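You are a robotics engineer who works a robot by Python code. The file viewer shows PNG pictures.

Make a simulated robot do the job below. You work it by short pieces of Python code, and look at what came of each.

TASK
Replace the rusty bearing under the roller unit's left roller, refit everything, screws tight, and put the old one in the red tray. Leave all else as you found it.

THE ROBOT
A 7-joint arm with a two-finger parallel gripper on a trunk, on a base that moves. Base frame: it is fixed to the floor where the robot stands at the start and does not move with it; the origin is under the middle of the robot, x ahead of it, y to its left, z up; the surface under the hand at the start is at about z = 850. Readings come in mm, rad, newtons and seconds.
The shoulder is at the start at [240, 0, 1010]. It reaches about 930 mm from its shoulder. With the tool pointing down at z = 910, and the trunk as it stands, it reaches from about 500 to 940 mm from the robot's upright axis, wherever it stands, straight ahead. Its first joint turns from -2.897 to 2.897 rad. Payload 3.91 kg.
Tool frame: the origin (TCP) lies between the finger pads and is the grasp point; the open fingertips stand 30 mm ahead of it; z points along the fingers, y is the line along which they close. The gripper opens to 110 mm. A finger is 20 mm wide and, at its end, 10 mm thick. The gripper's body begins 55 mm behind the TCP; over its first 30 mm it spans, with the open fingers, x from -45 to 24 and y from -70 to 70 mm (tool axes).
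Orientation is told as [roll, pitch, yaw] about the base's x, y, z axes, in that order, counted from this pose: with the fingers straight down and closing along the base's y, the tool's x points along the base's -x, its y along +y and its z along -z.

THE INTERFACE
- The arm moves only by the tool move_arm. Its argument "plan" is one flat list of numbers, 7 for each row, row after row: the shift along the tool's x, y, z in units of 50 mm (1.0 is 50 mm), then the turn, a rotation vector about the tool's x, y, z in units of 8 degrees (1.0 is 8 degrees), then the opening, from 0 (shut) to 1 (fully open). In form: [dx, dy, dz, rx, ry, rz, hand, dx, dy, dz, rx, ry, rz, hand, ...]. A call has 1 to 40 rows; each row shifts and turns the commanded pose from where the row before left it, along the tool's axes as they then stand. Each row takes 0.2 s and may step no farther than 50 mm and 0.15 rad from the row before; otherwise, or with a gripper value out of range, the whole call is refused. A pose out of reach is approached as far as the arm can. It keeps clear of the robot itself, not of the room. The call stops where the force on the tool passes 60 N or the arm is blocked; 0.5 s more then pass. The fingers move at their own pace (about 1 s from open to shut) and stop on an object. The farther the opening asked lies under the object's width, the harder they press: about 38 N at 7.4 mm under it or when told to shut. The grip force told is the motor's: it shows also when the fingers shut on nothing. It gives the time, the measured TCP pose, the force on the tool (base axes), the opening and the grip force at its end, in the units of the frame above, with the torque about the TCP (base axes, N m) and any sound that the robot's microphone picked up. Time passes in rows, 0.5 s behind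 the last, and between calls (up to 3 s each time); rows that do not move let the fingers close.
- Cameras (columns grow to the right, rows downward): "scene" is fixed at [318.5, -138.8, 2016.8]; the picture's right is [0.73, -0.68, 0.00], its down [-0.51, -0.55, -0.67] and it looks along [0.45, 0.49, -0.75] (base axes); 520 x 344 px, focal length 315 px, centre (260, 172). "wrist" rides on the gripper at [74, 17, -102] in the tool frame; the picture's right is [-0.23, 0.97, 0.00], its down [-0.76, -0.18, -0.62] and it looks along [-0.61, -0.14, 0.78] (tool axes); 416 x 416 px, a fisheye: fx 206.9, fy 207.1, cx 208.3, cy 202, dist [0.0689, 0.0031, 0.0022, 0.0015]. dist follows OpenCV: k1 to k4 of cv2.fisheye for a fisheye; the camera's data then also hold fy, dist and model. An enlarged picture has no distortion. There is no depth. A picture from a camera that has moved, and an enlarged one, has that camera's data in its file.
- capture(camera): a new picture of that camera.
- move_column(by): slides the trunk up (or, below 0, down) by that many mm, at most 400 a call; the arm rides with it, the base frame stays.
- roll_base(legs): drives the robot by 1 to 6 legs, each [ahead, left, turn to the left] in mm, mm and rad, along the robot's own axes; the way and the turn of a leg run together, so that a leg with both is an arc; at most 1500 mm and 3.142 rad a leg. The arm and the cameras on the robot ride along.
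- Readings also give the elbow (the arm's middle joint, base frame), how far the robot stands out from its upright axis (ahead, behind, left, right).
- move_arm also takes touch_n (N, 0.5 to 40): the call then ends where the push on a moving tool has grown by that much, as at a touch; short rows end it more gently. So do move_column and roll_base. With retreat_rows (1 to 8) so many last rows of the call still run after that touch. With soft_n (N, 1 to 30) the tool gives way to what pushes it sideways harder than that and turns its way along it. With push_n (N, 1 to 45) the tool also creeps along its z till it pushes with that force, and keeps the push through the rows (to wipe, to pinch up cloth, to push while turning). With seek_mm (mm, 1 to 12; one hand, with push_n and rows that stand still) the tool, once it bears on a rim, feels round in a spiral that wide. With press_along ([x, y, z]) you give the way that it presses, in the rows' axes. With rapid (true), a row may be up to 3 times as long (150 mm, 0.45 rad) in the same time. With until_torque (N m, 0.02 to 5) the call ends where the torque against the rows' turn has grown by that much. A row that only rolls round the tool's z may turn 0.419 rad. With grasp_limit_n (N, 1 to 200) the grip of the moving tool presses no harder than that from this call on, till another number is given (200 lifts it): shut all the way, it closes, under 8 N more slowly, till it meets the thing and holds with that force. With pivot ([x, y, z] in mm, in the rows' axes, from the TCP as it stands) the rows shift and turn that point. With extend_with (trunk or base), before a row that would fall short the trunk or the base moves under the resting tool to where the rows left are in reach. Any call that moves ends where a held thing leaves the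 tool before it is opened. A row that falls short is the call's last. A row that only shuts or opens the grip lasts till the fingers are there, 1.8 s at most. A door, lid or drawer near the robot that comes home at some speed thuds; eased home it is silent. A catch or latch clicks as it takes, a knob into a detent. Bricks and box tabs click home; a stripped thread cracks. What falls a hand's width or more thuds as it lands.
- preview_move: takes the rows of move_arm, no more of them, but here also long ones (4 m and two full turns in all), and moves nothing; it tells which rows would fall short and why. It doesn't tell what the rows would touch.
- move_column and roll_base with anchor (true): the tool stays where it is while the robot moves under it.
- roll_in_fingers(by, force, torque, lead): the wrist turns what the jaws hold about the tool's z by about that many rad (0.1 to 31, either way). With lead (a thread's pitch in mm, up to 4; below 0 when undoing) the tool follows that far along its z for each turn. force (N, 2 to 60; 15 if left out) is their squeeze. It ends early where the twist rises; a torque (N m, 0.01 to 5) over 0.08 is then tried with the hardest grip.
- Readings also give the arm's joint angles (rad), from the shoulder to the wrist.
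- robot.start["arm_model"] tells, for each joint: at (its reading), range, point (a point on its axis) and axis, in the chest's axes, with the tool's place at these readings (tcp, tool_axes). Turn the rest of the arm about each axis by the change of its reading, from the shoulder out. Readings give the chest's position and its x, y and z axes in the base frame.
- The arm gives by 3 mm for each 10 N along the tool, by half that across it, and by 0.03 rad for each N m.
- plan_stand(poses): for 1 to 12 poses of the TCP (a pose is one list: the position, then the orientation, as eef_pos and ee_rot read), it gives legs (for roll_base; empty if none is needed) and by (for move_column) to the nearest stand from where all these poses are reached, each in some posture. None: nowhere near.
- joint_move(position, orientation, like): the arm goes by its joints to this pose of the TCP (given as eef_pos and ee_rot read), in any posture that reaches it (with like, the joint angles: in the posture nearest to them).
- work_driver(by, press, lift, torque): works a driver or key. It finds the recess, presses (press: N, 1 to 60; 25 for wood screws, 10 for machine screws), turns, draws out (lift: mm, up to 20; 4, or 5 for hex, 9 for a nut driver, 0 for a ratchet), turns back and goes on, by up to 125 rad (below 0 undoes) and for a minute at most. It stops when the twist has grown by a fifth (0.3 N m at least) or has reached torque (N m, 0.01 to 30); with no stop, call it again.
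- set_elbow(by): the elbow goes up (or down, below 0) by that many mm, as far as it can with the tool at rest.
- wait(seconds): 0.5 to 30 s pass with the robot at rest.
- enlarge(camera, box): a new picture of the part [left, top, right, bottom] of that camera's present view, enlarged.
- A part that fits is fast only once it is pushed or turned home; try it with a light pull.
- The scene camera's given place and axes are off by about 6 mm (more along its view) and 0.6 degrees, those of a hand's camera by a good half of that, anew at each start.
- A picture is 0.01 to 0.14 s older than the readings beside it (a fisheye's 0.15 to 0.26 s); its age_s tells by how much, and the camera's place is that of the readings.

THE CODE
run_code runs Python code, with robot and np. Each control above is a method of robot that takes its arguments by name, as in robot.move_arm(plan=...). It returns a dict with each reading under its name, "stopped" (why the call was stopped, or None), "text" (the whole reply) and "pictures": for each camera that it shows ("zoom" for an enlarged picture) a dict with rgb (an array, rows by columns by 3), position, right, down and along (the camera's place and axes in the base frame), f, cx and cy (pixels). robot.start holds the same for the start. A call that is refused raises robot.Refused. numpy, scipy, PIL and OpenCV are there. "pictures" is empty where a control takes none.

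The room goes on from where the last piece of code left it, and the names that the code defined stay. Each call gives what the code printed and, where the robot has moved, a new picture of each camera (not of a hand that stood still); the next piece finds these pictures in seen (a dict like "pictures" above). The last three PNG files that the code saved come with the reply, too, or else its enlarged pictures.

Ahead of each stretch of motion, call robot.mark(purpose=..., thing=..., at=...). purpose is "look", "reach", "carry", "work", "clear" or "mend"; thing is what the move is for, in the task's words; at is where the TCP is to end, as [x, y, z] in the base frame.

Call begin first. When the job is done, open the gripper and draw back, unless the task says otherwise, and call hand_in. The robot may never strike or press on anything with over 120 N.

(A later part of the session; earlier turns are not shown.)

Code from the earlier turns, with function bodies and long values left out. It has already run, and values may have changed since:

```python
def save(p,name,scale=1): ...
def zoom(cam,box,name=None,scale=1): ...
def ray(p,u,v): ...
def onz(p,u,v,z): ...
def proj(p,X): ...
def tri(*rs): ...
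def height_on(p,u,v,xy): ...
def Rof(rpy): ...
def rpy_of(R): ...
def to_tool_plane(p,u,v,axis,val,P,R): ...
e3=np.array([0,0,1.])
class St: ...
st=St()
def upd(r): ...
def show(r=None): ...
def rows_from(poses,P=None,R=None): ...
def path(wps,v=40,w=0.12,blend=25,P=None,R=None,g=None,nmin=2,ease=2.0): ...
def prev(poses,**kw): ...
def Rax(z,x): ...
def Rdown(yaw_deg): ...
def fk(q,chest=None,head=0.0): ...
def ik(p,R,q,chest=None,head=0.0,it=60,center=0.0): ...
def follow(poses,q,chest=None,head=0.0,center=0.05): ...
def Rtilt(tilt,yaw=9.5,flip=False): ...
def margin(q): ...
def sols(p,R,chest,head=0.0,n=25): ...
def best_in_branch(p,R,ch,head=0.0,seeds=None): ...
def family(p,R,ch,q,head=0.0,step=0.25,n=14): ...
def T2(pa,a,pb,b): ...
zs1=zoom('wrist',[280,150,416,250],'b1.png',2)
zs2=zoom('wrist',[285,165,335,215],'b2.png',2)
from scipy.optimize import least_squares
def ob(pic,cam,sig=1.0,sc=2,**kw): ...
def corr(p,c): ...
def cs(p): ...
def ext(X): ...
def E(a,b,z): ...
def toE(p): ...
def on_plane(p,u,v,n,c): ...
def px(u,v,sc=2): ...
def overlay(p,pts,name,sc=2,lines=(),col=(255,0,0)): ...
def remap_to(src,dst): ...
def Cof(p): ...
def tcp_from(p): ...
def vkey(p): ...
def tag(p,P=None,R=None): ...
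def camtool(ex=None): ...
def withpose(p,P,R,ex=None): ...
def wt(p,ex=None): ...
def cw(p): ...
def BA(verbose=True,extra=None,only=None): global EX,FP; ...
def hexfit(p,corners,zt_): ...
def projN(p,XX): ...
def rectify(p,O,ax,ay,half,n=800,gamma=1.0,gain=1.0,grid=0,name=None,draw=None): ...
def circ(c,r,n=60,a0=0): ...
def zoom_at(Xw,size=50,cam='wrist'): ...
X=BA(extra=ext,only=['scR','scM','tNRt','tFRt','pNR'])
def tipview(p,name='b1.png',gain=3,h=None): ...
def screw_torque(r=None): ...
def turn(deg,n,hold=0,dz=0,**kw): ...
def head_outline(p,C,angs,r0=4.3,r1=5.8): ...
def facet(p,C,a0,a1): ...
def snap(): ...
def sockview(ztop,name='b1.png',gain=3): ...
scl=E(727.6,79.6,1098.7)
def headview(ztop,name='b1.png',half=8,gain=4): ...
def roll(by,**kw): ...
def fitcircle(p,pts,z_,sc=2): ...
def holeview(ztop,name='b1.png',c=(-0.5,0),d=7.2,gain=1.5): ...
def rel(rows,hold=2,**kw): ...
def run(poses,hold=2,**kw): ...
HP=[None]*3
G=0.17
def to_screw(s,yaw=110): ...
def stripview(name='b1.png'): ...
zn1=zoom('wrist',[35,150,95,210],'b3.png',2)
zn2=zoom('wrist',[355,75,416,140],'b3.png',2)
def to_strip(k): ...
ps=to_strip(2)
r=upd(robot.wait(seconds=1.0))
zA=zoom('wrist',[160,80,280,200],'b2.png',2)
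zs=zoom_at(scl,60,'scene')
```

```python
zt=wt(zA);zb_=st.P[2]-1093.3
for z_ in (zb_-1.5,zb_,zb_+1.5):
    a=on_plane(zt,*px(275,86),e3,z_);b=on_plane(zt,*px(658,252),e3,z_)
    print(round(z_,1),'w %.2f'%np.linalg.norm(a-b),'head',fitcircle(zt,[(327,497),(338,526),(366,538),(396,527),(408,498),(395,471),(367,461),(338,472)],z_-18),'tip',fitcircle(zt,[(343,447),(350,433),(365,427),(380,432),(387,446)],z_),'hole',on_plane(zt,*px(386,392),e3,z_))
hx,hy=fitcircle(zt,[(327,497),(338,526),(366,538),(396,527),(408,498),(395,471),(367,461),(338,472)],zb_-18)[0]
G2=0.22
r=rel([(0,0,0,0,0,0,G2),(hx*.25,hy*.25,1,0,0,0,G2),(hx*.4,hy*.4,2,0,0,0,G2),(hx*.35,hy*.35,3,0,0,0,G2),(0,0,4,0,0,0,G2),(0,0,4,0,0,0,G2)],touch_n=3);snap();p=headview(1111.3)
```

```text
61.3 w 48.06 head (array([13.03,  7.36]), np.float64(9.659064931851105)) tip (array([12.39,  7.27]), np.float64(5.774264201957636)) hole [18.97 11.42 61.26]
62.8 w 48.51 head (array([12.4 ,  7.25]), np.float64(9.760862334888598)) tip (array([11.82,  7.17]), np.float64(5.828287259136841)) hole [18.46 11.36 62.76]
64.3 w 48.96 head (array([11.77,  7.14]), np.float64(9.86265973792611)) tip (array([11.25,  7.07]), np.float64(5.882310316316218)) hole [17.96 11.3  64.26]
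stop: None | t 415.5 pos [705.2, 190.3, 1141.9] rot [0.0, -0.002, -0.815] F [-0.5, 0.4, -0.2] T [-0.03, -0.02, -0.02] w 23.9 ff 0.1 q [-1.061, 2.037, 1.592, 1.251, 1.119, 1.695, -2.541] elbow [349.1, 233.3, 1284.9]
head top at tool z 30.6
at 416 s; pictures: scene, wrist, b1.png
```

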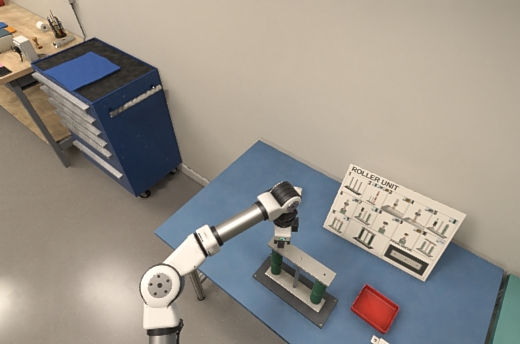

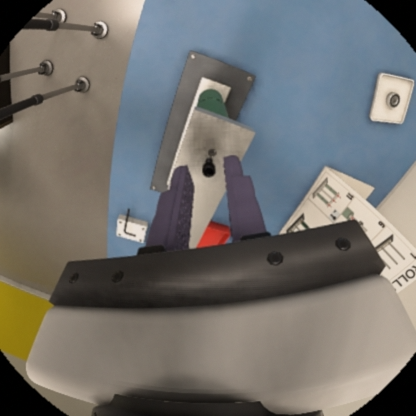

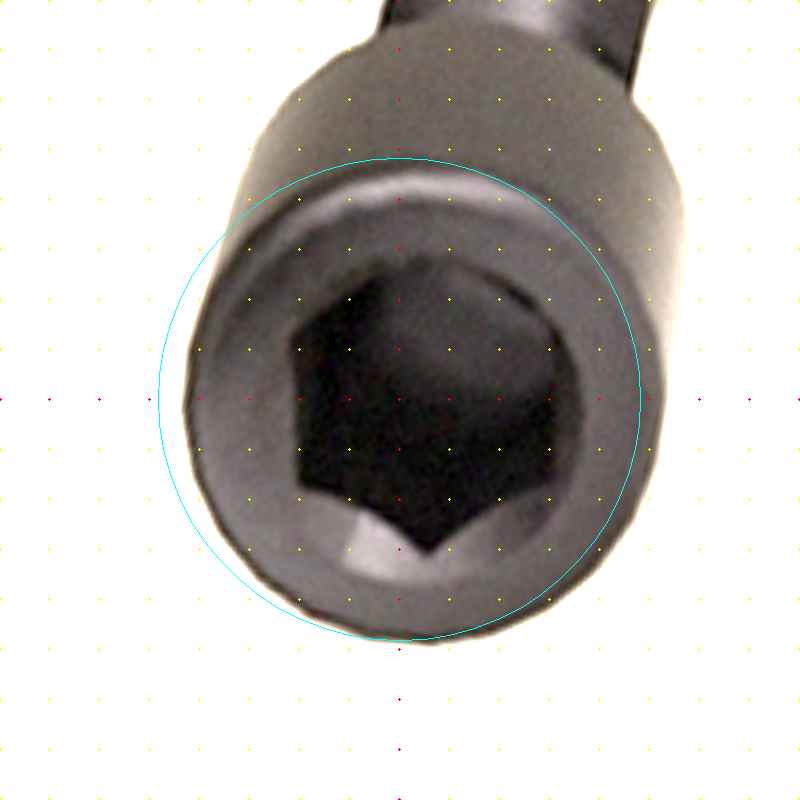

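```python
r=rel([(0,0.3,2.5,0,0,0,G2),(0,0.15,3.5,0,0,0,G2),(0,0,2.5,0,0,0,.18),(0,0,0,0,0,0,.14),(0,0,0,0,0,0,0),(0,0,0,0,0,0,0),(0,0,0,0,0,0,0)],hold=3,grasp_limit_n=20)
snap();zB=stripview()
```

```text
stop: None | t 419.8 pos [705.2, 191.5, 1132.7] rot [-0.001, -0.002, -0.815] F [-0.1, -0.1, 0.1] T [-0.04, 0.03, -0.02] w 8.2 ff 26.4 q [-1.063, 2.028, 1.599, 1.262, 1.124, 1.682, -2.543] elbow [352.0, 235.5, 1281.0]
at 420 s; pictures: scene, wrist, b1.png
```

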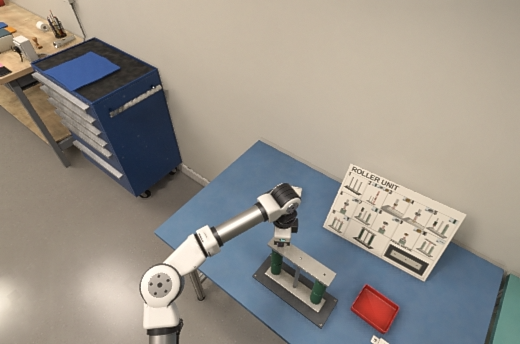

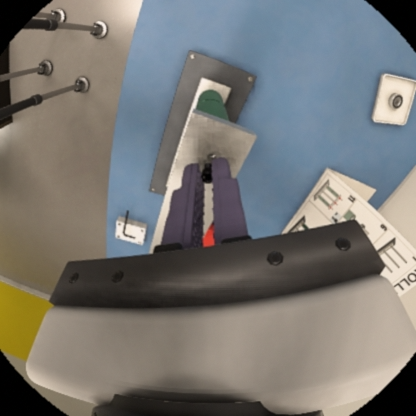

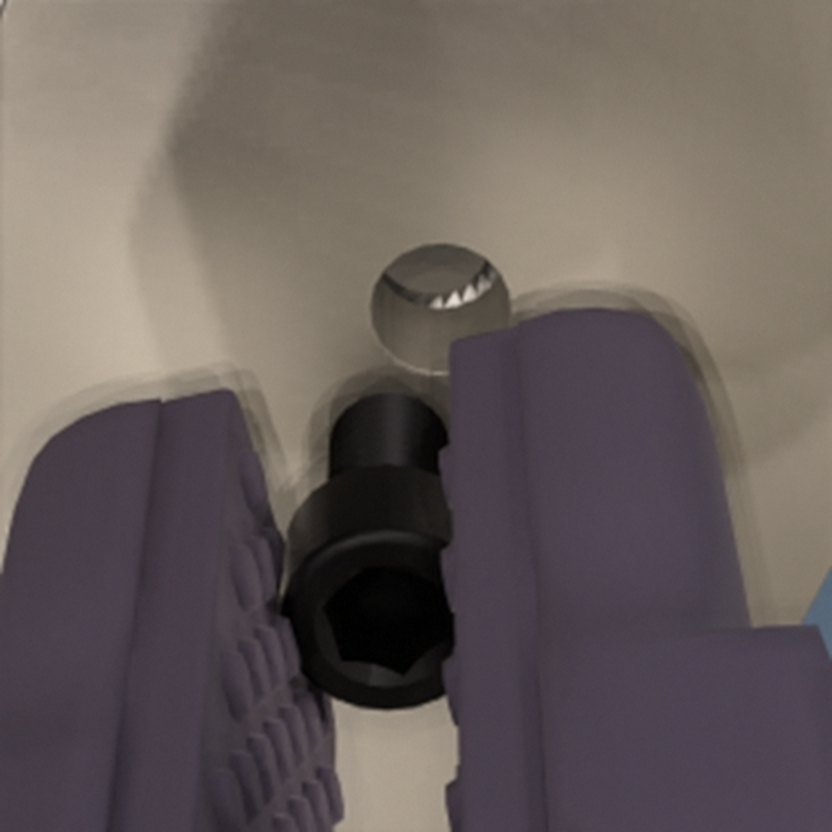

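```python
def to_strip(k,tz=43.5):
    Pn=st.P.copy();Rn=st.R.copy();Rv=Rdown(279.5)
    tgt=E(748.4,-344.2-40*k,862.4+tz+5)
    robot.mark(purpose='carry',thing='screw to the screw strip',at=[float(x) for x in tgt-e3*15])
    lift=[(Pn+e3*3,Rn,0),(Pn+e3*9,Rn,0)]
    return lift+path([(E(730,-20,1160),Rdown(300),0),(E(735,-200,1160),Rv,0),(tgt+e3*50,Rv,0),(tgt,Rv,0)],P=Pn+e3*9,R=Rn,v=38,blend=60,ease=2)
ps=to_strip(2,40);r=run(ps);snap();zB=stripview();print(st.P[2]-862.4)
```

```text
stop: None | t 424.6 pos [807.5, -295.3, 905.3] rot [-0.002, 0.003, -1.404] F [-0.2, 0.0, 0.2] T [0.0, 0.01, 0.0] w 8.2 ff 25.8 q [0.047, 1.648, 1.841, 0.719, 1.314, 1.457, -2.48] elbow [520.2, -78.8, 1142.4]
43.03660849135565
at 425 s; pictures: scene, wrist, b1.png
```

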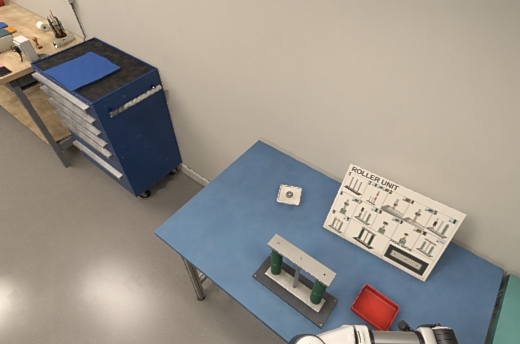

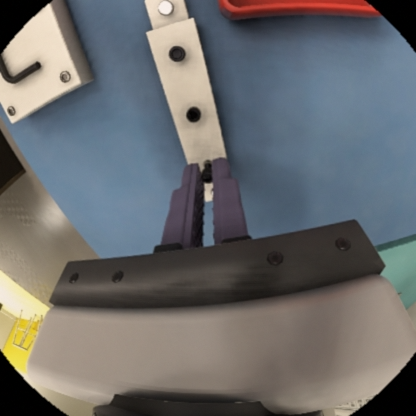

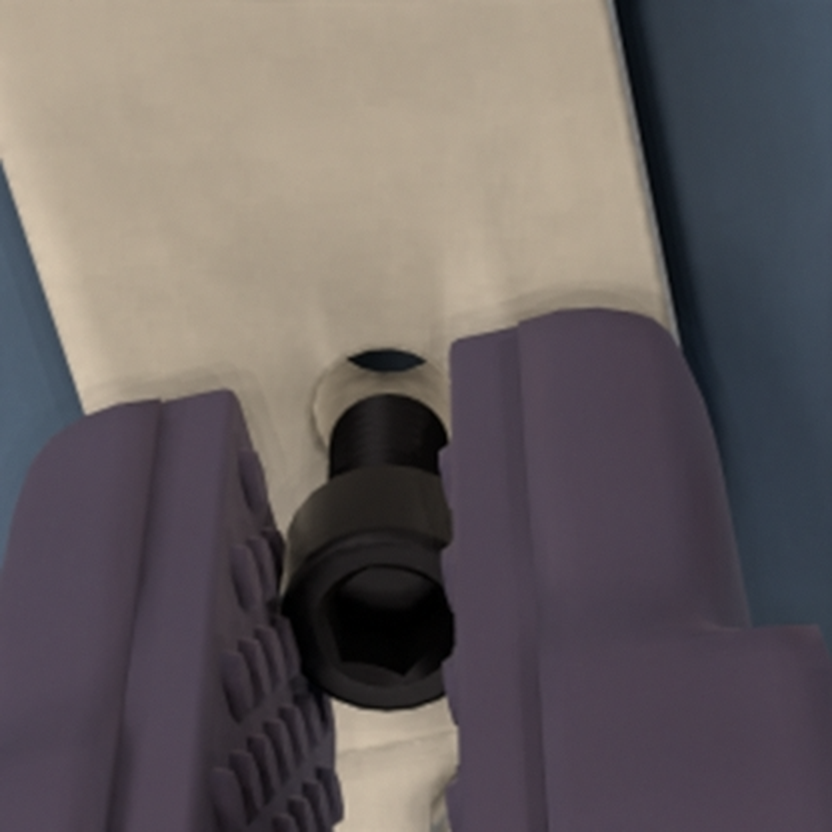

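```python
zt=wt(zB);hz=st.P[2]-862.4
h,d=fitcircle(zt,[(313,410),(322,380),(348,357),(387,348),(425,358),(448,385),(326,447)],hz);t,dt=fitcircle(zt,[(330,445),(340,417),(362,399),(389,394),(418,401),(438,418),(446,440)],39.6);print(h,d,t,dt)
dx,dy=h-t
r=rel([(dx*.6,dy*.6,1.0,0,0,0,0),(dx*.4,dy*.4,1.2,0,0,0,0),(0,0,1.5,0,0,0,0)]+[(0,0,2.0,0,0,0,0)]*4+[(0,0,1.2,0,0,0,0)],touch_n=4,hold=1);snap();p=holeview(862.4,c=(-.5,0))
```

```text
[-0.36 -0.42] 7.2203114390025425 [-0.49 -0.22] 5.839554056024209
stop: stopped in row 6: the force on the tool changed by as much as was asked; the commanded pose now lies on the row's line, as far along as the tool got | t 426.3 pos [806.4, -294.8, 901.3] rot [-0.002, 0.003, -1.404] F [-0.2, -0.7, -0.5] T [0.01, 0.0, 0.02] w 8.2 ff 26.0 q [0.044, 1.644, 1.843, 0.724, 1.316, 1.452, -2.482] elbow [519.8, -77.6, 1140.3]
surface at tool z 39.6
at 426 s; pictures: scene, wrist, b1.png
```

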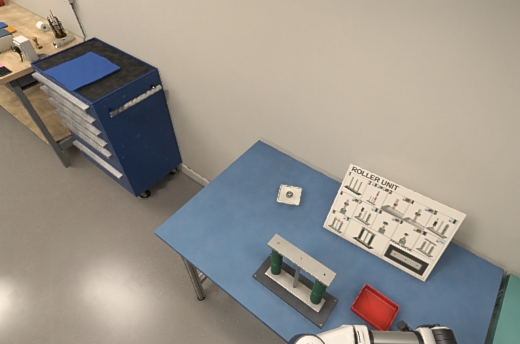

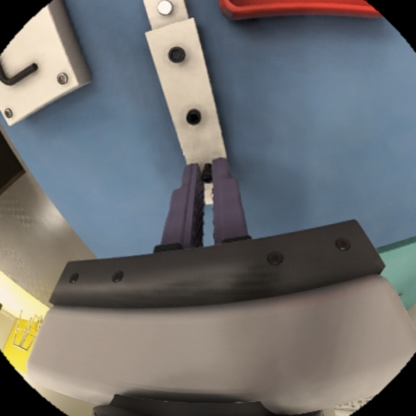

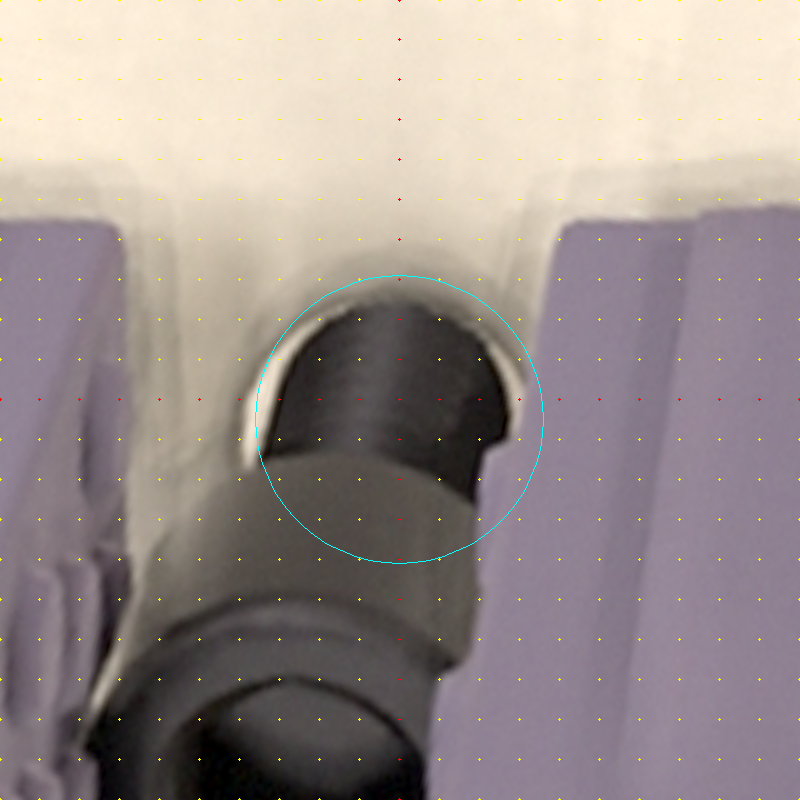

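```python
r=rel([(-0.7,-0.1,0,0,0,0,0),(0,0,1.0,0,0,0,0)]+[(0,0,2.0,0,0,0,0)]*4,touch_n=4,hold=1);snap();p=holeview(862.4,c=(-.5,0))
```

```text
stop: None | t 427.8 pos [808.2, -296.4, 892.3] rot [-0.002, 0.003, -1.404] F [0.4, -1.1, 0.0] T [-0.01, 0.01, -0.01] w 8.2 ff 26.0 q [0.051, 1.632, 1.847, 0.716, 1.321, 1.442, -2.478] elbow [522.2, -82.6, 1135.9]
surface at tool z 30.8
at 428 s; pictures: scene, wrist, b1.png
```

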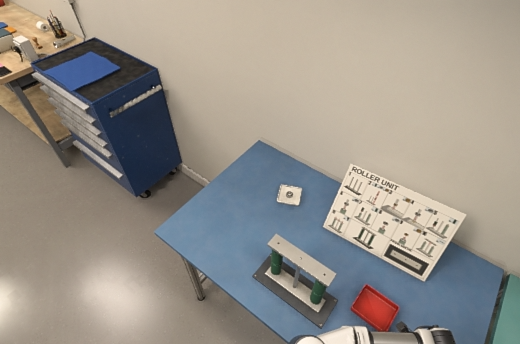

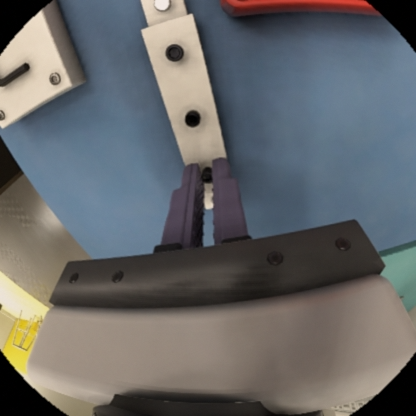

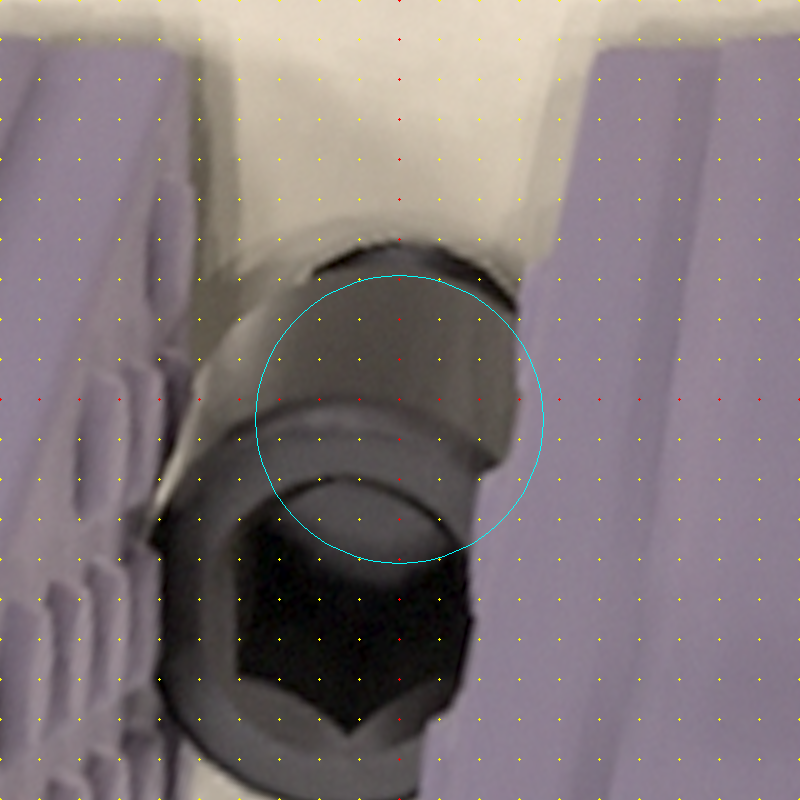

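```python
HP[2]=(st.P.copy(),st.R.copy());print(toE(st.P))
robot.mark(purpose='clear',thing='left screw',at=[float(x) for x in st.P+e3*20])
r=rel([(0,0,0,0,0,0,G)]*3+[(0,0,-5,0,0,0,G),(0,0,-14,0,0,0,G)],hold=0,grasp_limit_n=200)
GB=0.56
robot.mark(purpose='reach',thing='top bar',at=[float(x) for x in E(727.5,-5.7,1112.5)])
tgt=E(727.5,-5.7,1128);Rv=Rdown(99.5)
ps=path([(E(745,-300,1040),Rdown(235),0.3),(E(732,-170,1165),Rdown(171),GB),(tgt+e3*25,Rv,GB),(tgt,Rv,GB)],v=38,w=0.14,blend=45)
r=run(ps);snap()
zA=zoom('wrist',[110,10,310,260],'b1.png',2)
```

```text
[ 748.49 -425.27  893.22]
stop: None | t 429.8 pos [807.7, -296.1, 910.8] rot [-0.002, 0.003, -1.404] F [0.0, -1.1, 0.1] T [0.04, 0.0, 0.04] w 18.6 ff 0.0 q [0.044, 1.658, 1.838, 0.726, 1.312, 1.464, -2.484] elbow [520.7, -77.5, 1145.4]
stop: None | t 435.4 pos [718.5, 115.9, 1127.6] rot [0.0, 0.001, 1.739] F [0.4, -0.8, 0.4] T [0.0, 0.05, -0.02] w 61.3 ff 0.1 q [-0.955, 1.878, 1.393, 1.326, 1.306, 1.808, 0.972] elbow [388.2, 228.1, 1240.1]
at 435 s; pictures: scene, wrist, b1.png
```

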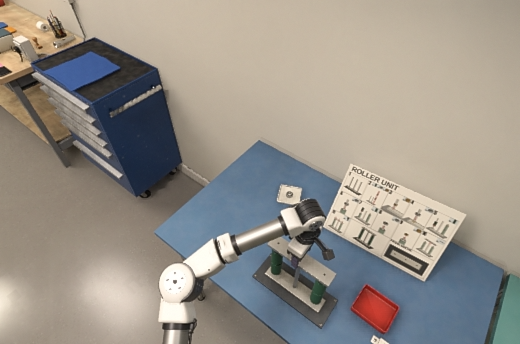

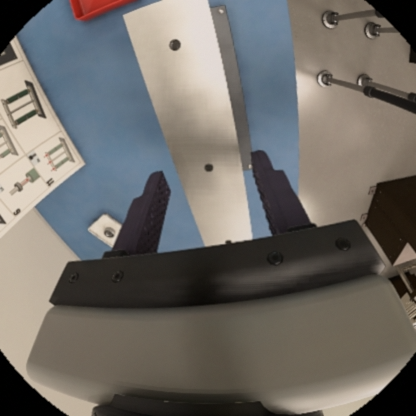

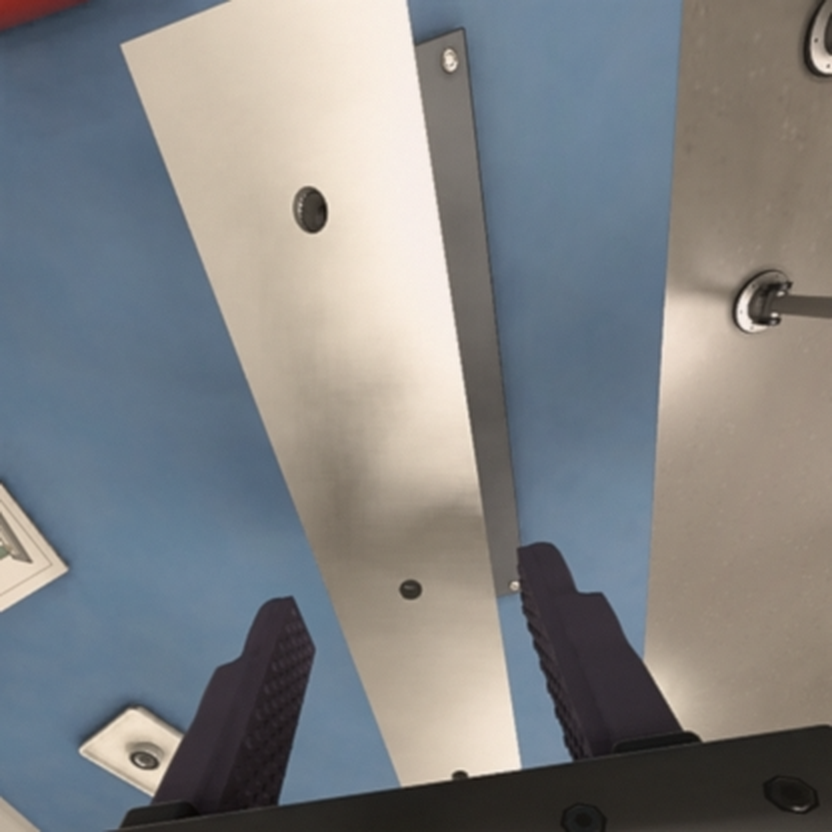

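```python
zt=wt(zA);zb_=st.P[2]-1093.3
for z_ in (zb_-1,zb_,zb_+1):
    a=on_plane(zt,*px(310,210),e3,z_);b=on_plane(zt,*px(411,589),e3,z_);print(round(z_,1),a,b,np.linalg.norm(a-b),on_plane(zt,*px(120,45),e3,z_))
m=on_plane(zt,*px(411,589),e3,zb_);dz=zb_-19.3
r=rel([(m[0]*.5,m[1]*.5,dz*.2,0,0,0,GB),(m[0]*.5,m[1]*.5,dz*.35,0,0,0,GB),(0,0,dz*.3,0,0,0,GB),(0,0,dz*.15,0,0,0,GB),(0,0,0,0,0,0,.45),(0,0,0,0,0,0,.3)],hold=4)
snap();zbar0=zoom('wrist',[110,10,310,260],'b1.png',2);zbarR=zoom('wrist',[150,20,195,65],'b2.png',2);zbarM=zoom('wrist',[185,150,230,195],'b3.png',2)
BARPOSE=(st.P.copy(),st.R.copy());print(toE(st.P),np.degrees(rpy_of(st.R)),st.r.get('mean force'))
```

```text
34.1 [85.9   0.64 34.09] [ 1.36  0.87 34.09] 84.54318298837632 [112.7  -23.28  34.09]
35.1 [86.    0.51 35.09] [ 0.82  0.74 35.09] 85.17810191895317 [113.   -23.59  35.09]
36.1 [86.1   0.39 36.09] [ 0.29  0.62 36.09] 85.81302084953003 [113.3  -23.9   36.09]
stop: None | t 438.2 pos [718.5, 114.4, 1111.6] rot [0.0, 0.003, 1.739] F [-0.4, 0.6, 0.5] T [-0.04, 0.03, -0.02] w 48.0 ff 38.0 q [-0.965, 1.857, 1.407, 1.358, 1.318, 1.784, 0.958] elbow [390.3, 234.6, 1232.2]
[ 727.79   -5.66 1111.81] [ 0.02  0.19 99.62] [0.07, 0.2, 0.03]
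at 438 s; pictures: scene, wrist, b1.png, b2.png, b3.png
```

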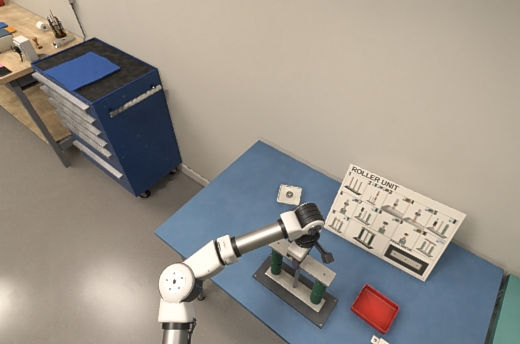

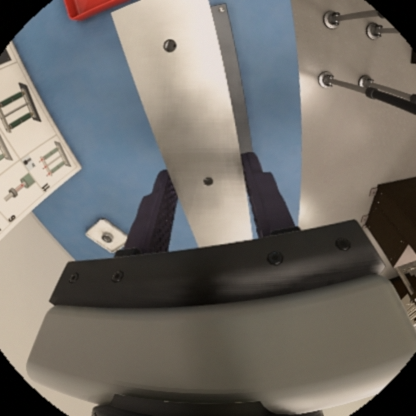

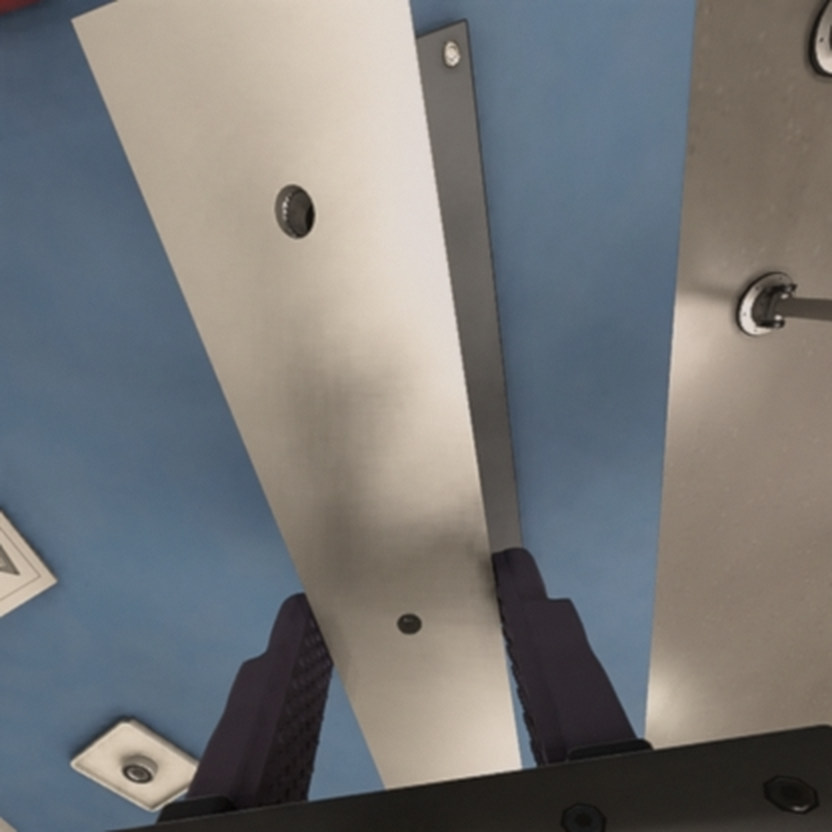

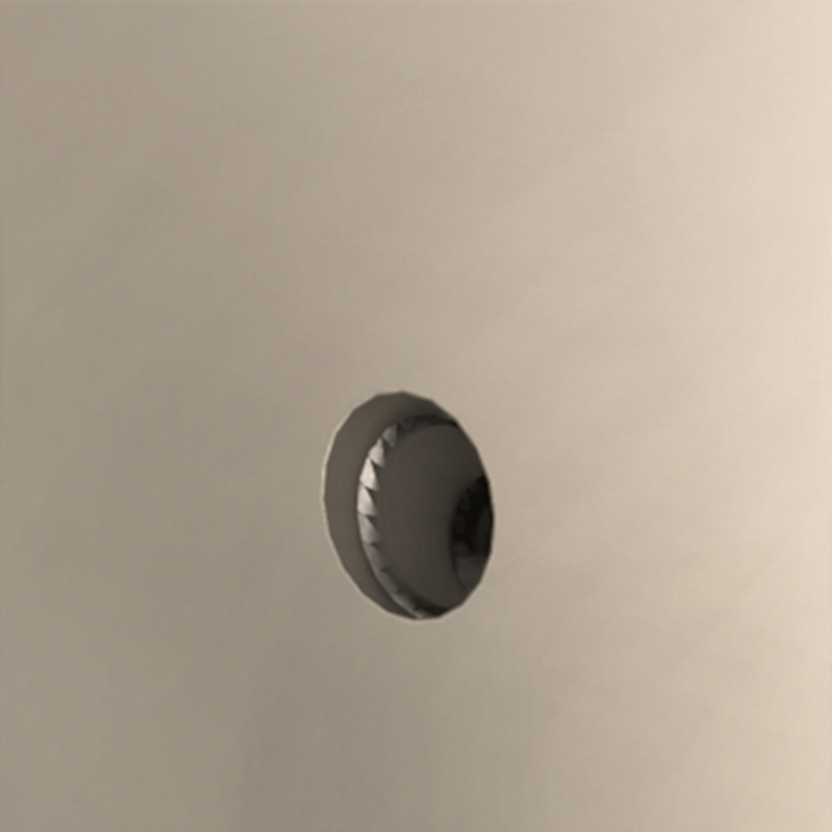

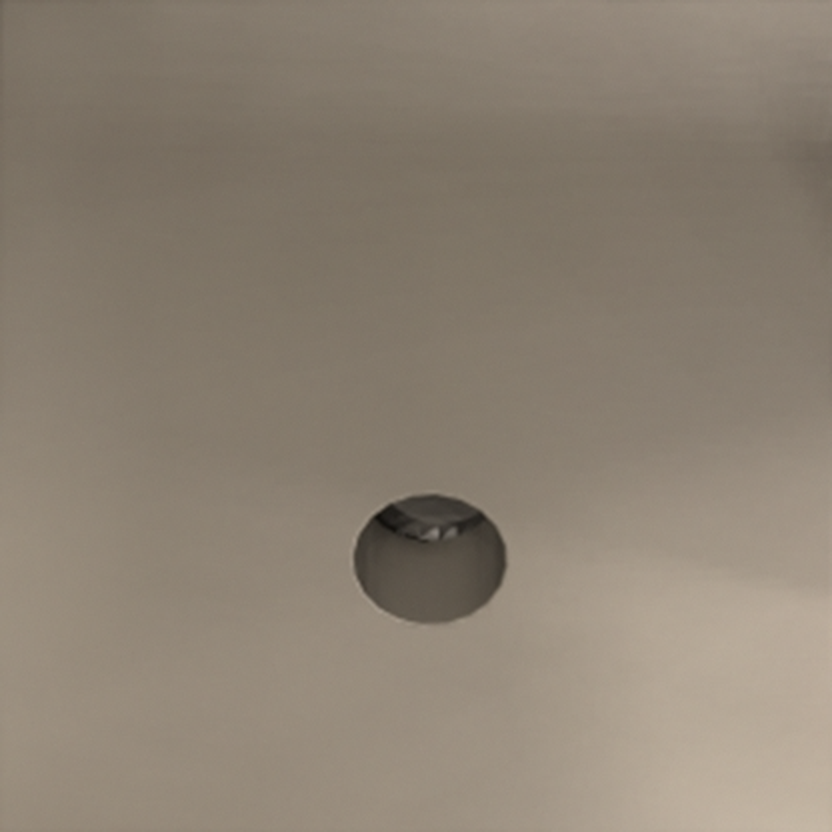

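```python
BARPARK=E(612,-20,850+12+19.3)
robot.mark(purpose='carry',thing='top bar to the table',at=[float(x) for x in BARPARK])
r=rel([(0,0,-1.5,0,0,0,.3),(0,0,-2.5,0,0,0,.3),(0,0,-4,0,0,0,.3),(0,0,-6,0,0,0,.3),(0,0,-6,0,0,0,.3)],touch_n=22);snap();print(r.get('mean force'))
z=zoom('wrist',[110,10,310,260],'b1.png',2);zs=zoom('scene',[255,220,345,290],'b2.png',2)
```

```text
stop: None | t 439.8 pos [718.6, 114.7, 1130.7] rot [0.0, 0.003, 1.739] F [-0.8, 0.0, -3.6] T [-0.03, 0.01, 0.01] w 48.0 ff 38.5 q [-0.953, 1.883, 1.389, 1.323, 1.3, 1.812, 0.97] elbow [388.7, 229.7, 1239.2]
[0.09, -0.26, -3.21]
at 440 s; pictures: scene, wrist, b1.png, b2.png
```

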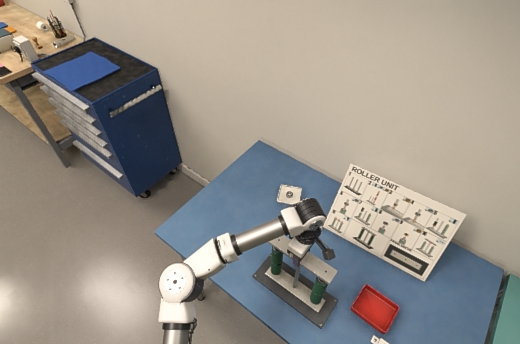

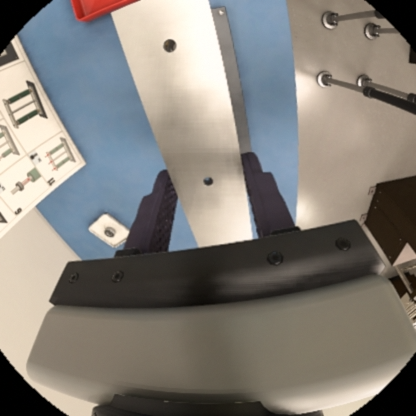

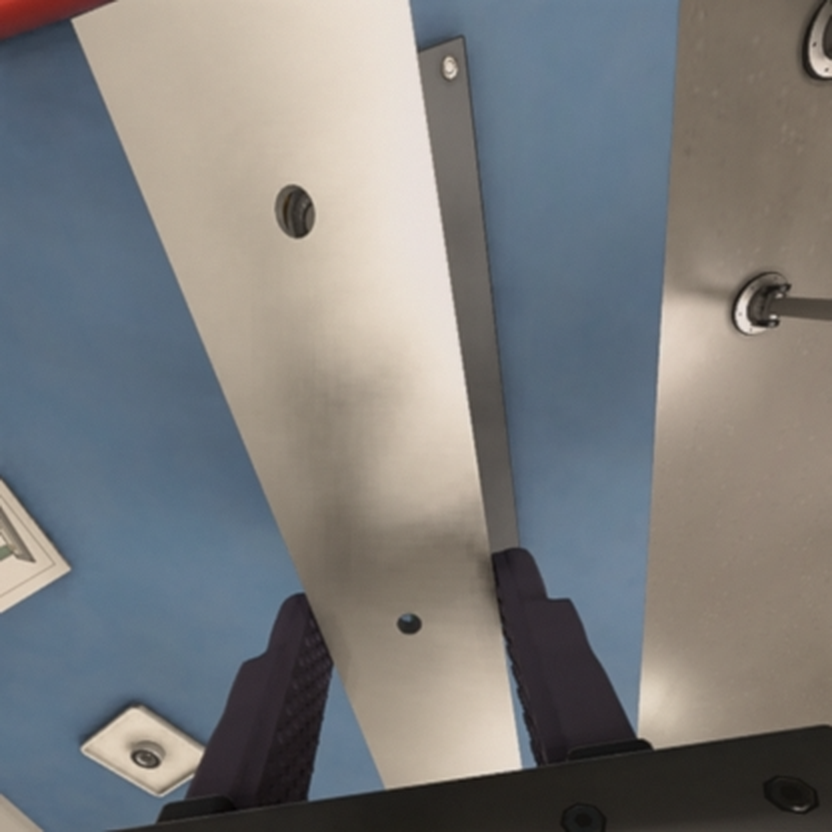

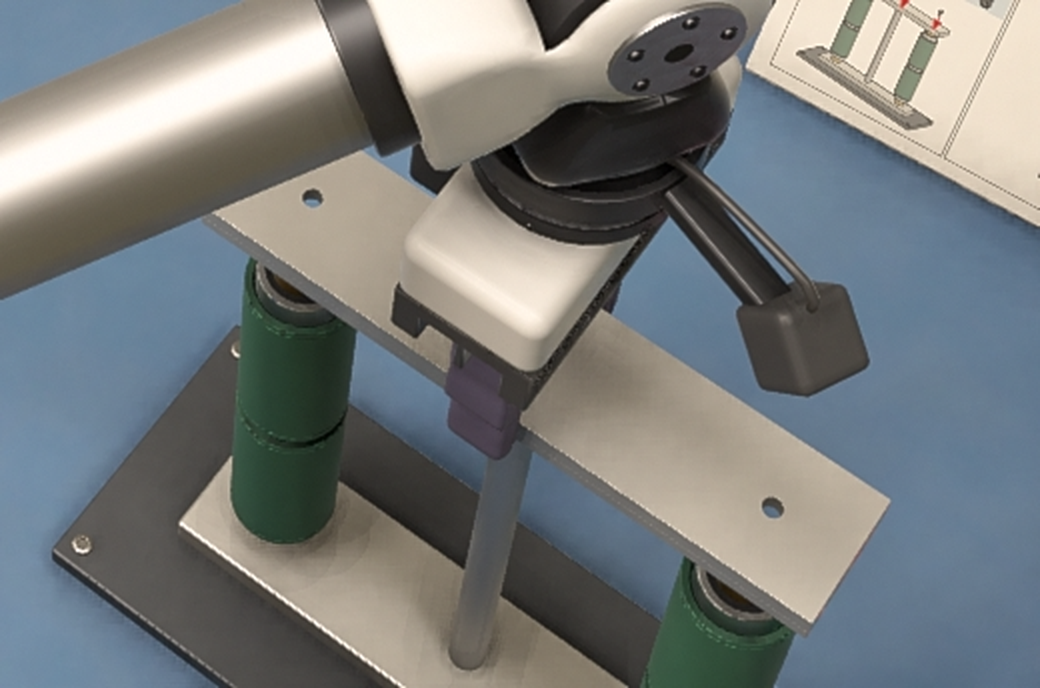

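```python
Rv=Rdown(99.5)
ps=path([(E(612,-20,1135),Rv,.3),(BARPARK+e3*7,Rv,.3)],v=36,blend=60)
r=prev(ps);q,wv,mm,pts=follow(ps,np.array(st.r['joint angles']),st.r['chest position']);print(q,mm,pts[3],pts[5])
if 'every row' in r['text']:
    r=run(ps,hold=0)
    r=rel([(0,0,1.6,0,0,0,.3)]*7,touch_n=4,hold=1);snap();print(toE(st.P))
```

```text
every row is in reach
[-1.22  1.6   1.67  1.96  1.58  1.46  0.66] 0.19621426873101044 [ 319.26  296.99 1132.55] [ 606.94   81.32 1093.3 ]
stop: None | t 442.7 pos [607.9, 82.6, 888.0] rot [-0.005, -0.001, 1.73] F [-0.4, 0.0, -2.7] T [0.02, -0.02, -0.02] w 48.0 ff 37.9 q [-1.225, 1.597, 1.67, 1.967, 1.59, 1.464, 0.67] elbow [318.6, 295.8, 1130.9]
stop: stopped in row 7: the force on the tool changed by as much as was asked; the commanded pose now lies on the row's line, as far along as the tool got | t 444.6 pos [607.2, 83.1, 879.9] rot [-0.005, 0.001, 1.73] F [1.2, -0.5, -2.6] T [0.02, 0.06, 0.01] w 48.0 ff 37.8 q [-1.223, 1.588, 1.682, 1.965, 1.6, 1.456, 0.67] elbow [317.9, 298.1, 1125.6]
[612.67 -18.68 880.88]
at 445 s; pictures: scene, wrist
```

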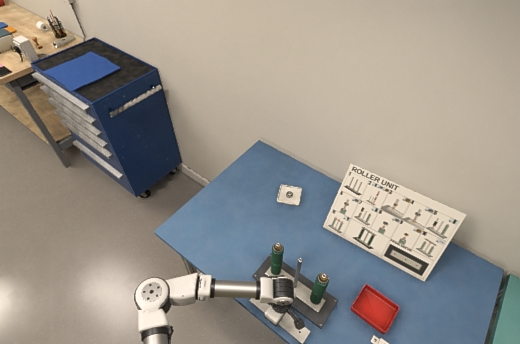

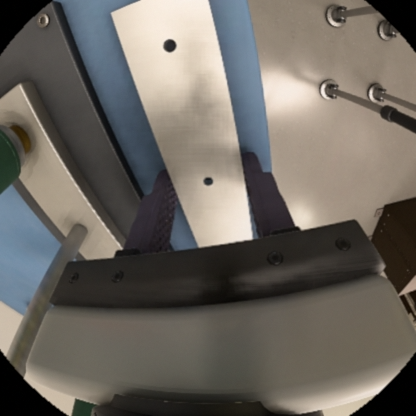

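```python
BARPARKPOSE=(st.P.copy(),st.R.copy())
zs3=zoom('scene',[258,235,338,308],'b1.png',2)
zs4=zoom('scene',[262,237,298,280],'b2.png',2)
zlow=zoom('wrist',[0,70,90,200],'b3.png',2)
znew=zoom('scene',[260,170,320,220])
NB,res=tri(ray(cw(zn1),*px(440,450)),ray(cw(zn2),*px(402,507)),ray(cs(znew),*px(258,163,1)));print(NB,toE(NB),res)
print(fitcircle(cw(zn1),[(367,425),(385,398),(420,393),(470,412),(505,450),(513,480),(490,506),(450,503),(400,475)],NB[2]))
```

```text
[1024.09  430.52  856.19] [1081.1   255.59  856.19] [1.49, 1.2, 1.29]
(array([1021.96,  429.23]), np.float64(32.068058990607625))
at 445 s; pictures: b1.png, b2.png, b3.png
```

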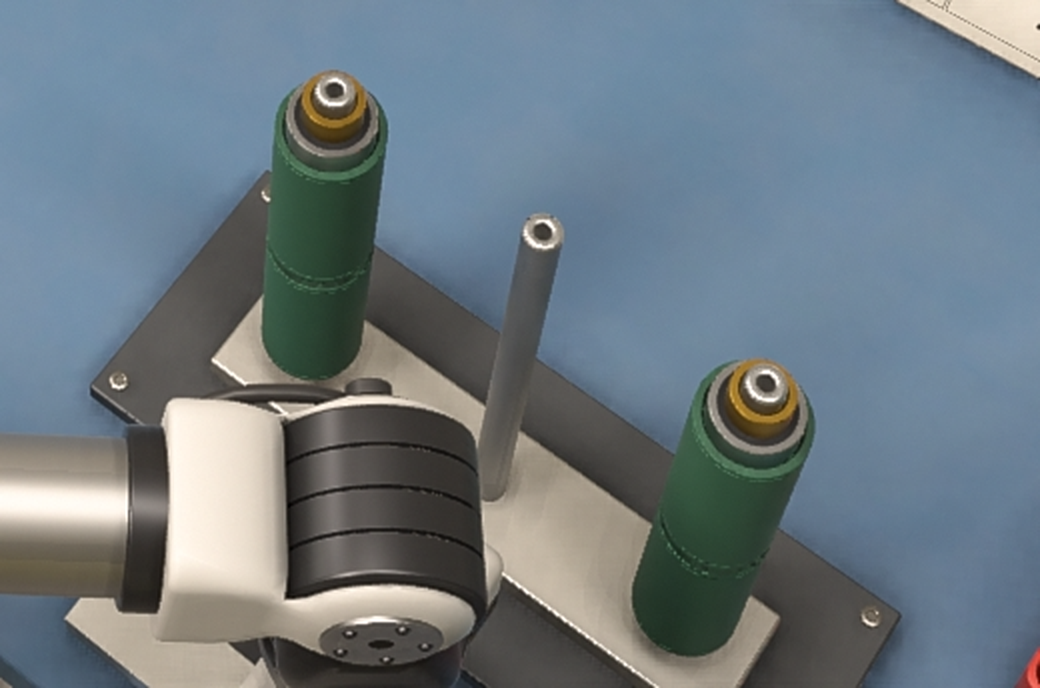

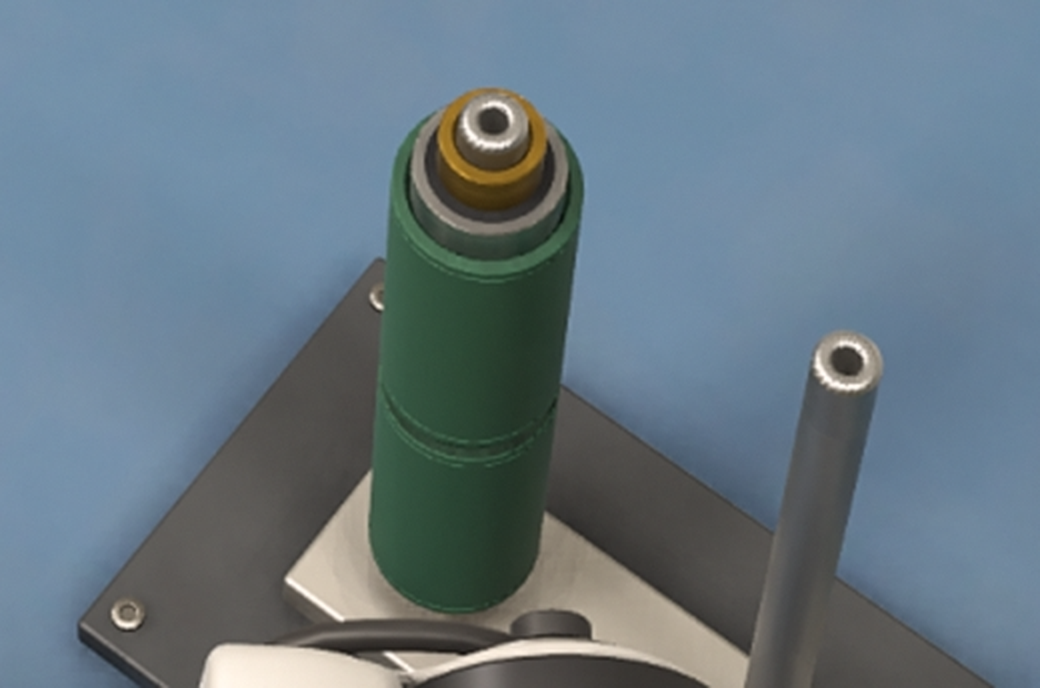

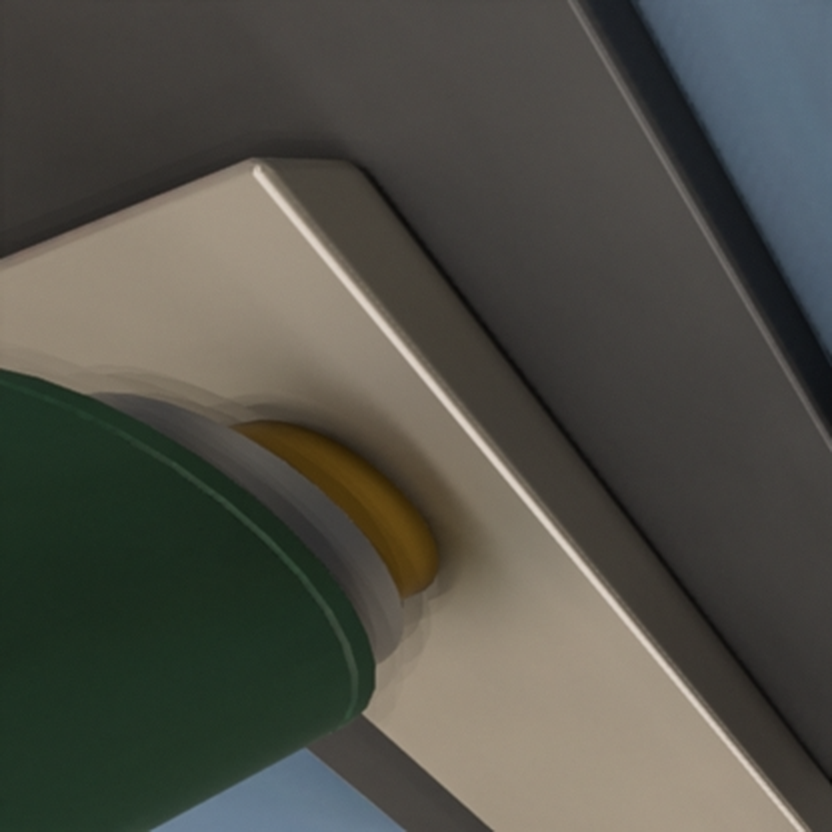

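```python
def ringfit(p,pts,axis,free_axis=False,z0=1000):
    def res(x):
        ax=axis[:2]+(x[2:4] if free_axis else 0)
        return np.r_[[np.linalg.norm(onz(p,*px(*uv),x[0])[:2]-ax)-x[1] for uv in pts],(x[2:4]*0.3 if free_axis else [])]
    s=least_squares(res,[z0,15]+([0,0] if free_axis else []));return s.x.round(2),round(float(np.std(s.fun)),2)
AR=E(727.9,-91.0,0);AL=E(727.6,79.7,0);AM_=E(727.7,-5.7,0)
p=cw(zs2)
print('bar top/bot',height_on(p,*px(245,416),X['tNRt'][:2]),height_on(p,*px(315,402),X['tNRt'][:2]),height_on(p,*px(358,396),X['tNRt'][:2]))
print('bearing top',ringfit(p,[(334,345),(345,318),(362,307),(400,338),(425,400),(438,470),(435,530),(420,568),(400,568),(375,540)],AR,z0=1070))
print('roller top',ringfit(p,[(403,295),(420,268),(445,258),(490,300),(525,370),(541,450),(540,530),(520,580),(495,590),(460,570)],AR,z0=1060))
print('spacer bottom',ringfit(p,[(362,351),(390,375),(410,420),(418,470),(412,515),(398,531)],AR,z0=1070))
p=cw(zs1)
print('upper roller bottom',ringfit(p,[(372,291),(393,310),(404,345),(402,372),(392,386)],AR,z0=975))
print('lower roller top',ringfit(p,[(385,287),(407,303),(420,340),(417,370),(408,384)],AR,z0=972))
print('lower roller bottom',ringfit(p,[(622,244),(655,258),(670,290),(665,322),(645,341)],AR,z0=888))
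print('bearing bottom',ringfit(p,[(655,251),(678,266),(688,292),(680,317),(668,326)],AR,z0=880))
print('spacer bottom',ringfit(p,[(685,256),(704,268),(710,287),(702,305),(690,311)],AR,z0=868))
p=cw(zlow)
print('lower bar top',height_on(p,*px(256,165),X['lNR'][:2]),height_on(p,*px(355,163),X['lNR'][:2]))
print('spacer bottom',ringfit(p,[(265,420),(320,430),(375,465),(420,515),(440,560),(430,585)],AR,z0=868))
print('bearing bottom',ringfit(p,[(110,392),(180,405),(260,445),(340,505),(390,565),(402,610),(390,650)],AR,z0=878))
print('roller bottom',ringfit(p,[(15,370),(100,400),(200,460),(290,540),(350,615),(374,675),(362,712)],AR,z0=885))
p=cs(zs4)
print('shaft top',onz(p,*px(492,121),1085),AL,fitcircle(p,[(811,362),(847,329),(883,362),(847,396)],1084),fitcircle(p,[(438,140),(492,87),(547,140),(492,187)],1081))
```

```text
bar top/bot [ 713.42    0.24 1092.96] [ 713.51    0.15 1085.73] [ 713.37    0.28 1081.37]
bearing top (array([1067.36,   15.63]), 0.34)
roller top (array([1058.16,   19.92]), 0.39)
spacer bottom (array([1067.87,   10.92]), 0.45)
upper roller bottom (array([979.31,  21.23]), 0.64)
lower roller top (array([973.89,  21.3 ]), 0.6)
lower roller bottom (array([891.93,  19.69]), 0.4)
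bearing bottom (array([883.43,  16.02]), 0.5)
spacer bottom (array([871.91,  11.2 ]), 0.39)
lower bar top [713.76  -2.45 870.56] [713.73  -2.83 859.4 ]
spacer bottom (array([872.13,  11.01]), 0.4)
bearing bottom (array([883.67,  15.67]), 0.4)
roller bottom (array([894.73,  20.97]), 0.3)
shaft top [ 704.73  199.41 1085.  ] [704.47 198.7    0.  ] (array([719.39, 114.59]), np.float64(14.254603860180056)) (array([703.95, 198.27]), np.float64(22.559859432707956))
at 445 s; pictures: none, as the robot has not moved
```

```python
def Rg(el=32,head=9.5):
    a=np.radians(el);y=np.radians(head);h=np.array([np.cos(y),np.sin(y),0])
    return Rax(h*np.cos(a)-e3*np.sin(a),h*np.sin(a)+e3*np.cos(a))
GP=np.array([-4.5,0,23.])
def gp(p,R): return np.array(p)-R@GP
def bestq(p,R,ch,seed=(-1.3,1.4,1.5,2.0,2.3,1.0,-1.0)):
    q,e,pts=ik(p,R,seed,ch,it=50,center=0.3);q,e,pts=ik(p,R,q,ch,it=10);return q,(margin(q) if e<0.5 else -e),pts
res_=[]
for cx in (20,63,120,180):
  for cy in (-29,60,140):
    for cz in (950,1030,1124):
      ch=[cx,cy,cz];R=Rg()
      ms=[bestq(gp(P_,R_),R_,ch)[1] for P_,R_ in [(AL+e3*888,R),(AL+e3*1030,R),(AL+e3*1175,R),(E(727,220,858),R),(E(727,440,858),R),(E(727,440,1175),R),(np.array([1023,430,858.]),Rg(32,20)),(E(851,-276,870),Rg(60,-5))]]
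      res_.append((min(ms[:6]),ch,np.round(ms,2).tolist()))
for r_ in sorted(res_,key=lambda a:-a[0])[:16]: print(r_[1],r_[2])
print([r_ for r_ in res_ if r_[1]==[63,-29,1124]])
```

```text
[63, -29, 1030] [0.41, 0.48, 0.46, 0.65, 0.83, 0.45, -184.99, 0.57]
[20, -29, 1030] [0.42, 0.6, 0.46, 0.67, 0.82, 0.4, -273.13, 0.57]
[20, 60, 950] [0.45, 0.48, 0.31, 0.56, 0.75, 0.36, -153.3, 0.46]
[20, 60, 1030] [0.31, 0.5, 0.41, 0.45, 0.81, 0.5, -191.97, 0.57]
[63, 60, 950] [0.32, 0.47, 0.3, 0.44, 0.77, 0.39, -62.86, 0.47]
[63, 60, 1030] [0.3, 0.37, 0.4, 0.45, 0.82, 0.52, -93.23, 0.57]
[120, -29, 950] [0.27, 0.43, 0.36, 0.51, 0.78, 0.32, -41.32, 0.47]
[20, 140, 950] [0.41, 0.42, 0.26, 0.43, 0.77, 0.4, -90.08, 0.45]
[20, 140, 1030] [0.26, 0.45, 0.35, 0.3, 0.8, 0.52, -114.99, 0.56]
[120, -29, 1030] [0.26, 0.32, 0.47, 0.52, 0.85, 0.49, -50.5, 0.57]
[63, 140, 950] [0.27, 0.41, 0.25, 0.3, 0.69, 0.42, 0.42, 0.46]
[63, 140, 1030] [0.24, 0.32, 0.34, 0.29, 0.7, 0.54, 0.4, 0.56]
[63, -29, 950] [0.43, 0.54, 0.36, 0.64, 0.75, 0.24, -153.37, 0.48]
[120, -29, 1124] [0.23, 0.26, 0.39, 0.58, 0.94, 0.62, -101.81, 0.69]
[20, -29, 1124] [0.22, 0.53, 0.56, 0.53, 0.92, 0.57, -323.97, 0.7]
[63, -29, 1124] [0.21, 0.42, 0.54, 0.55, 0.93, 0.59, -238.45, 0.7]
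[(np.float64(0.21490143672864104), [63, -29, 1124], [0.21, 0.42, 0.54, 0.55, 0.93, 0.59, -238.45, 0.7])]
at 445 s; pictures: none, as the robot has not moved
```

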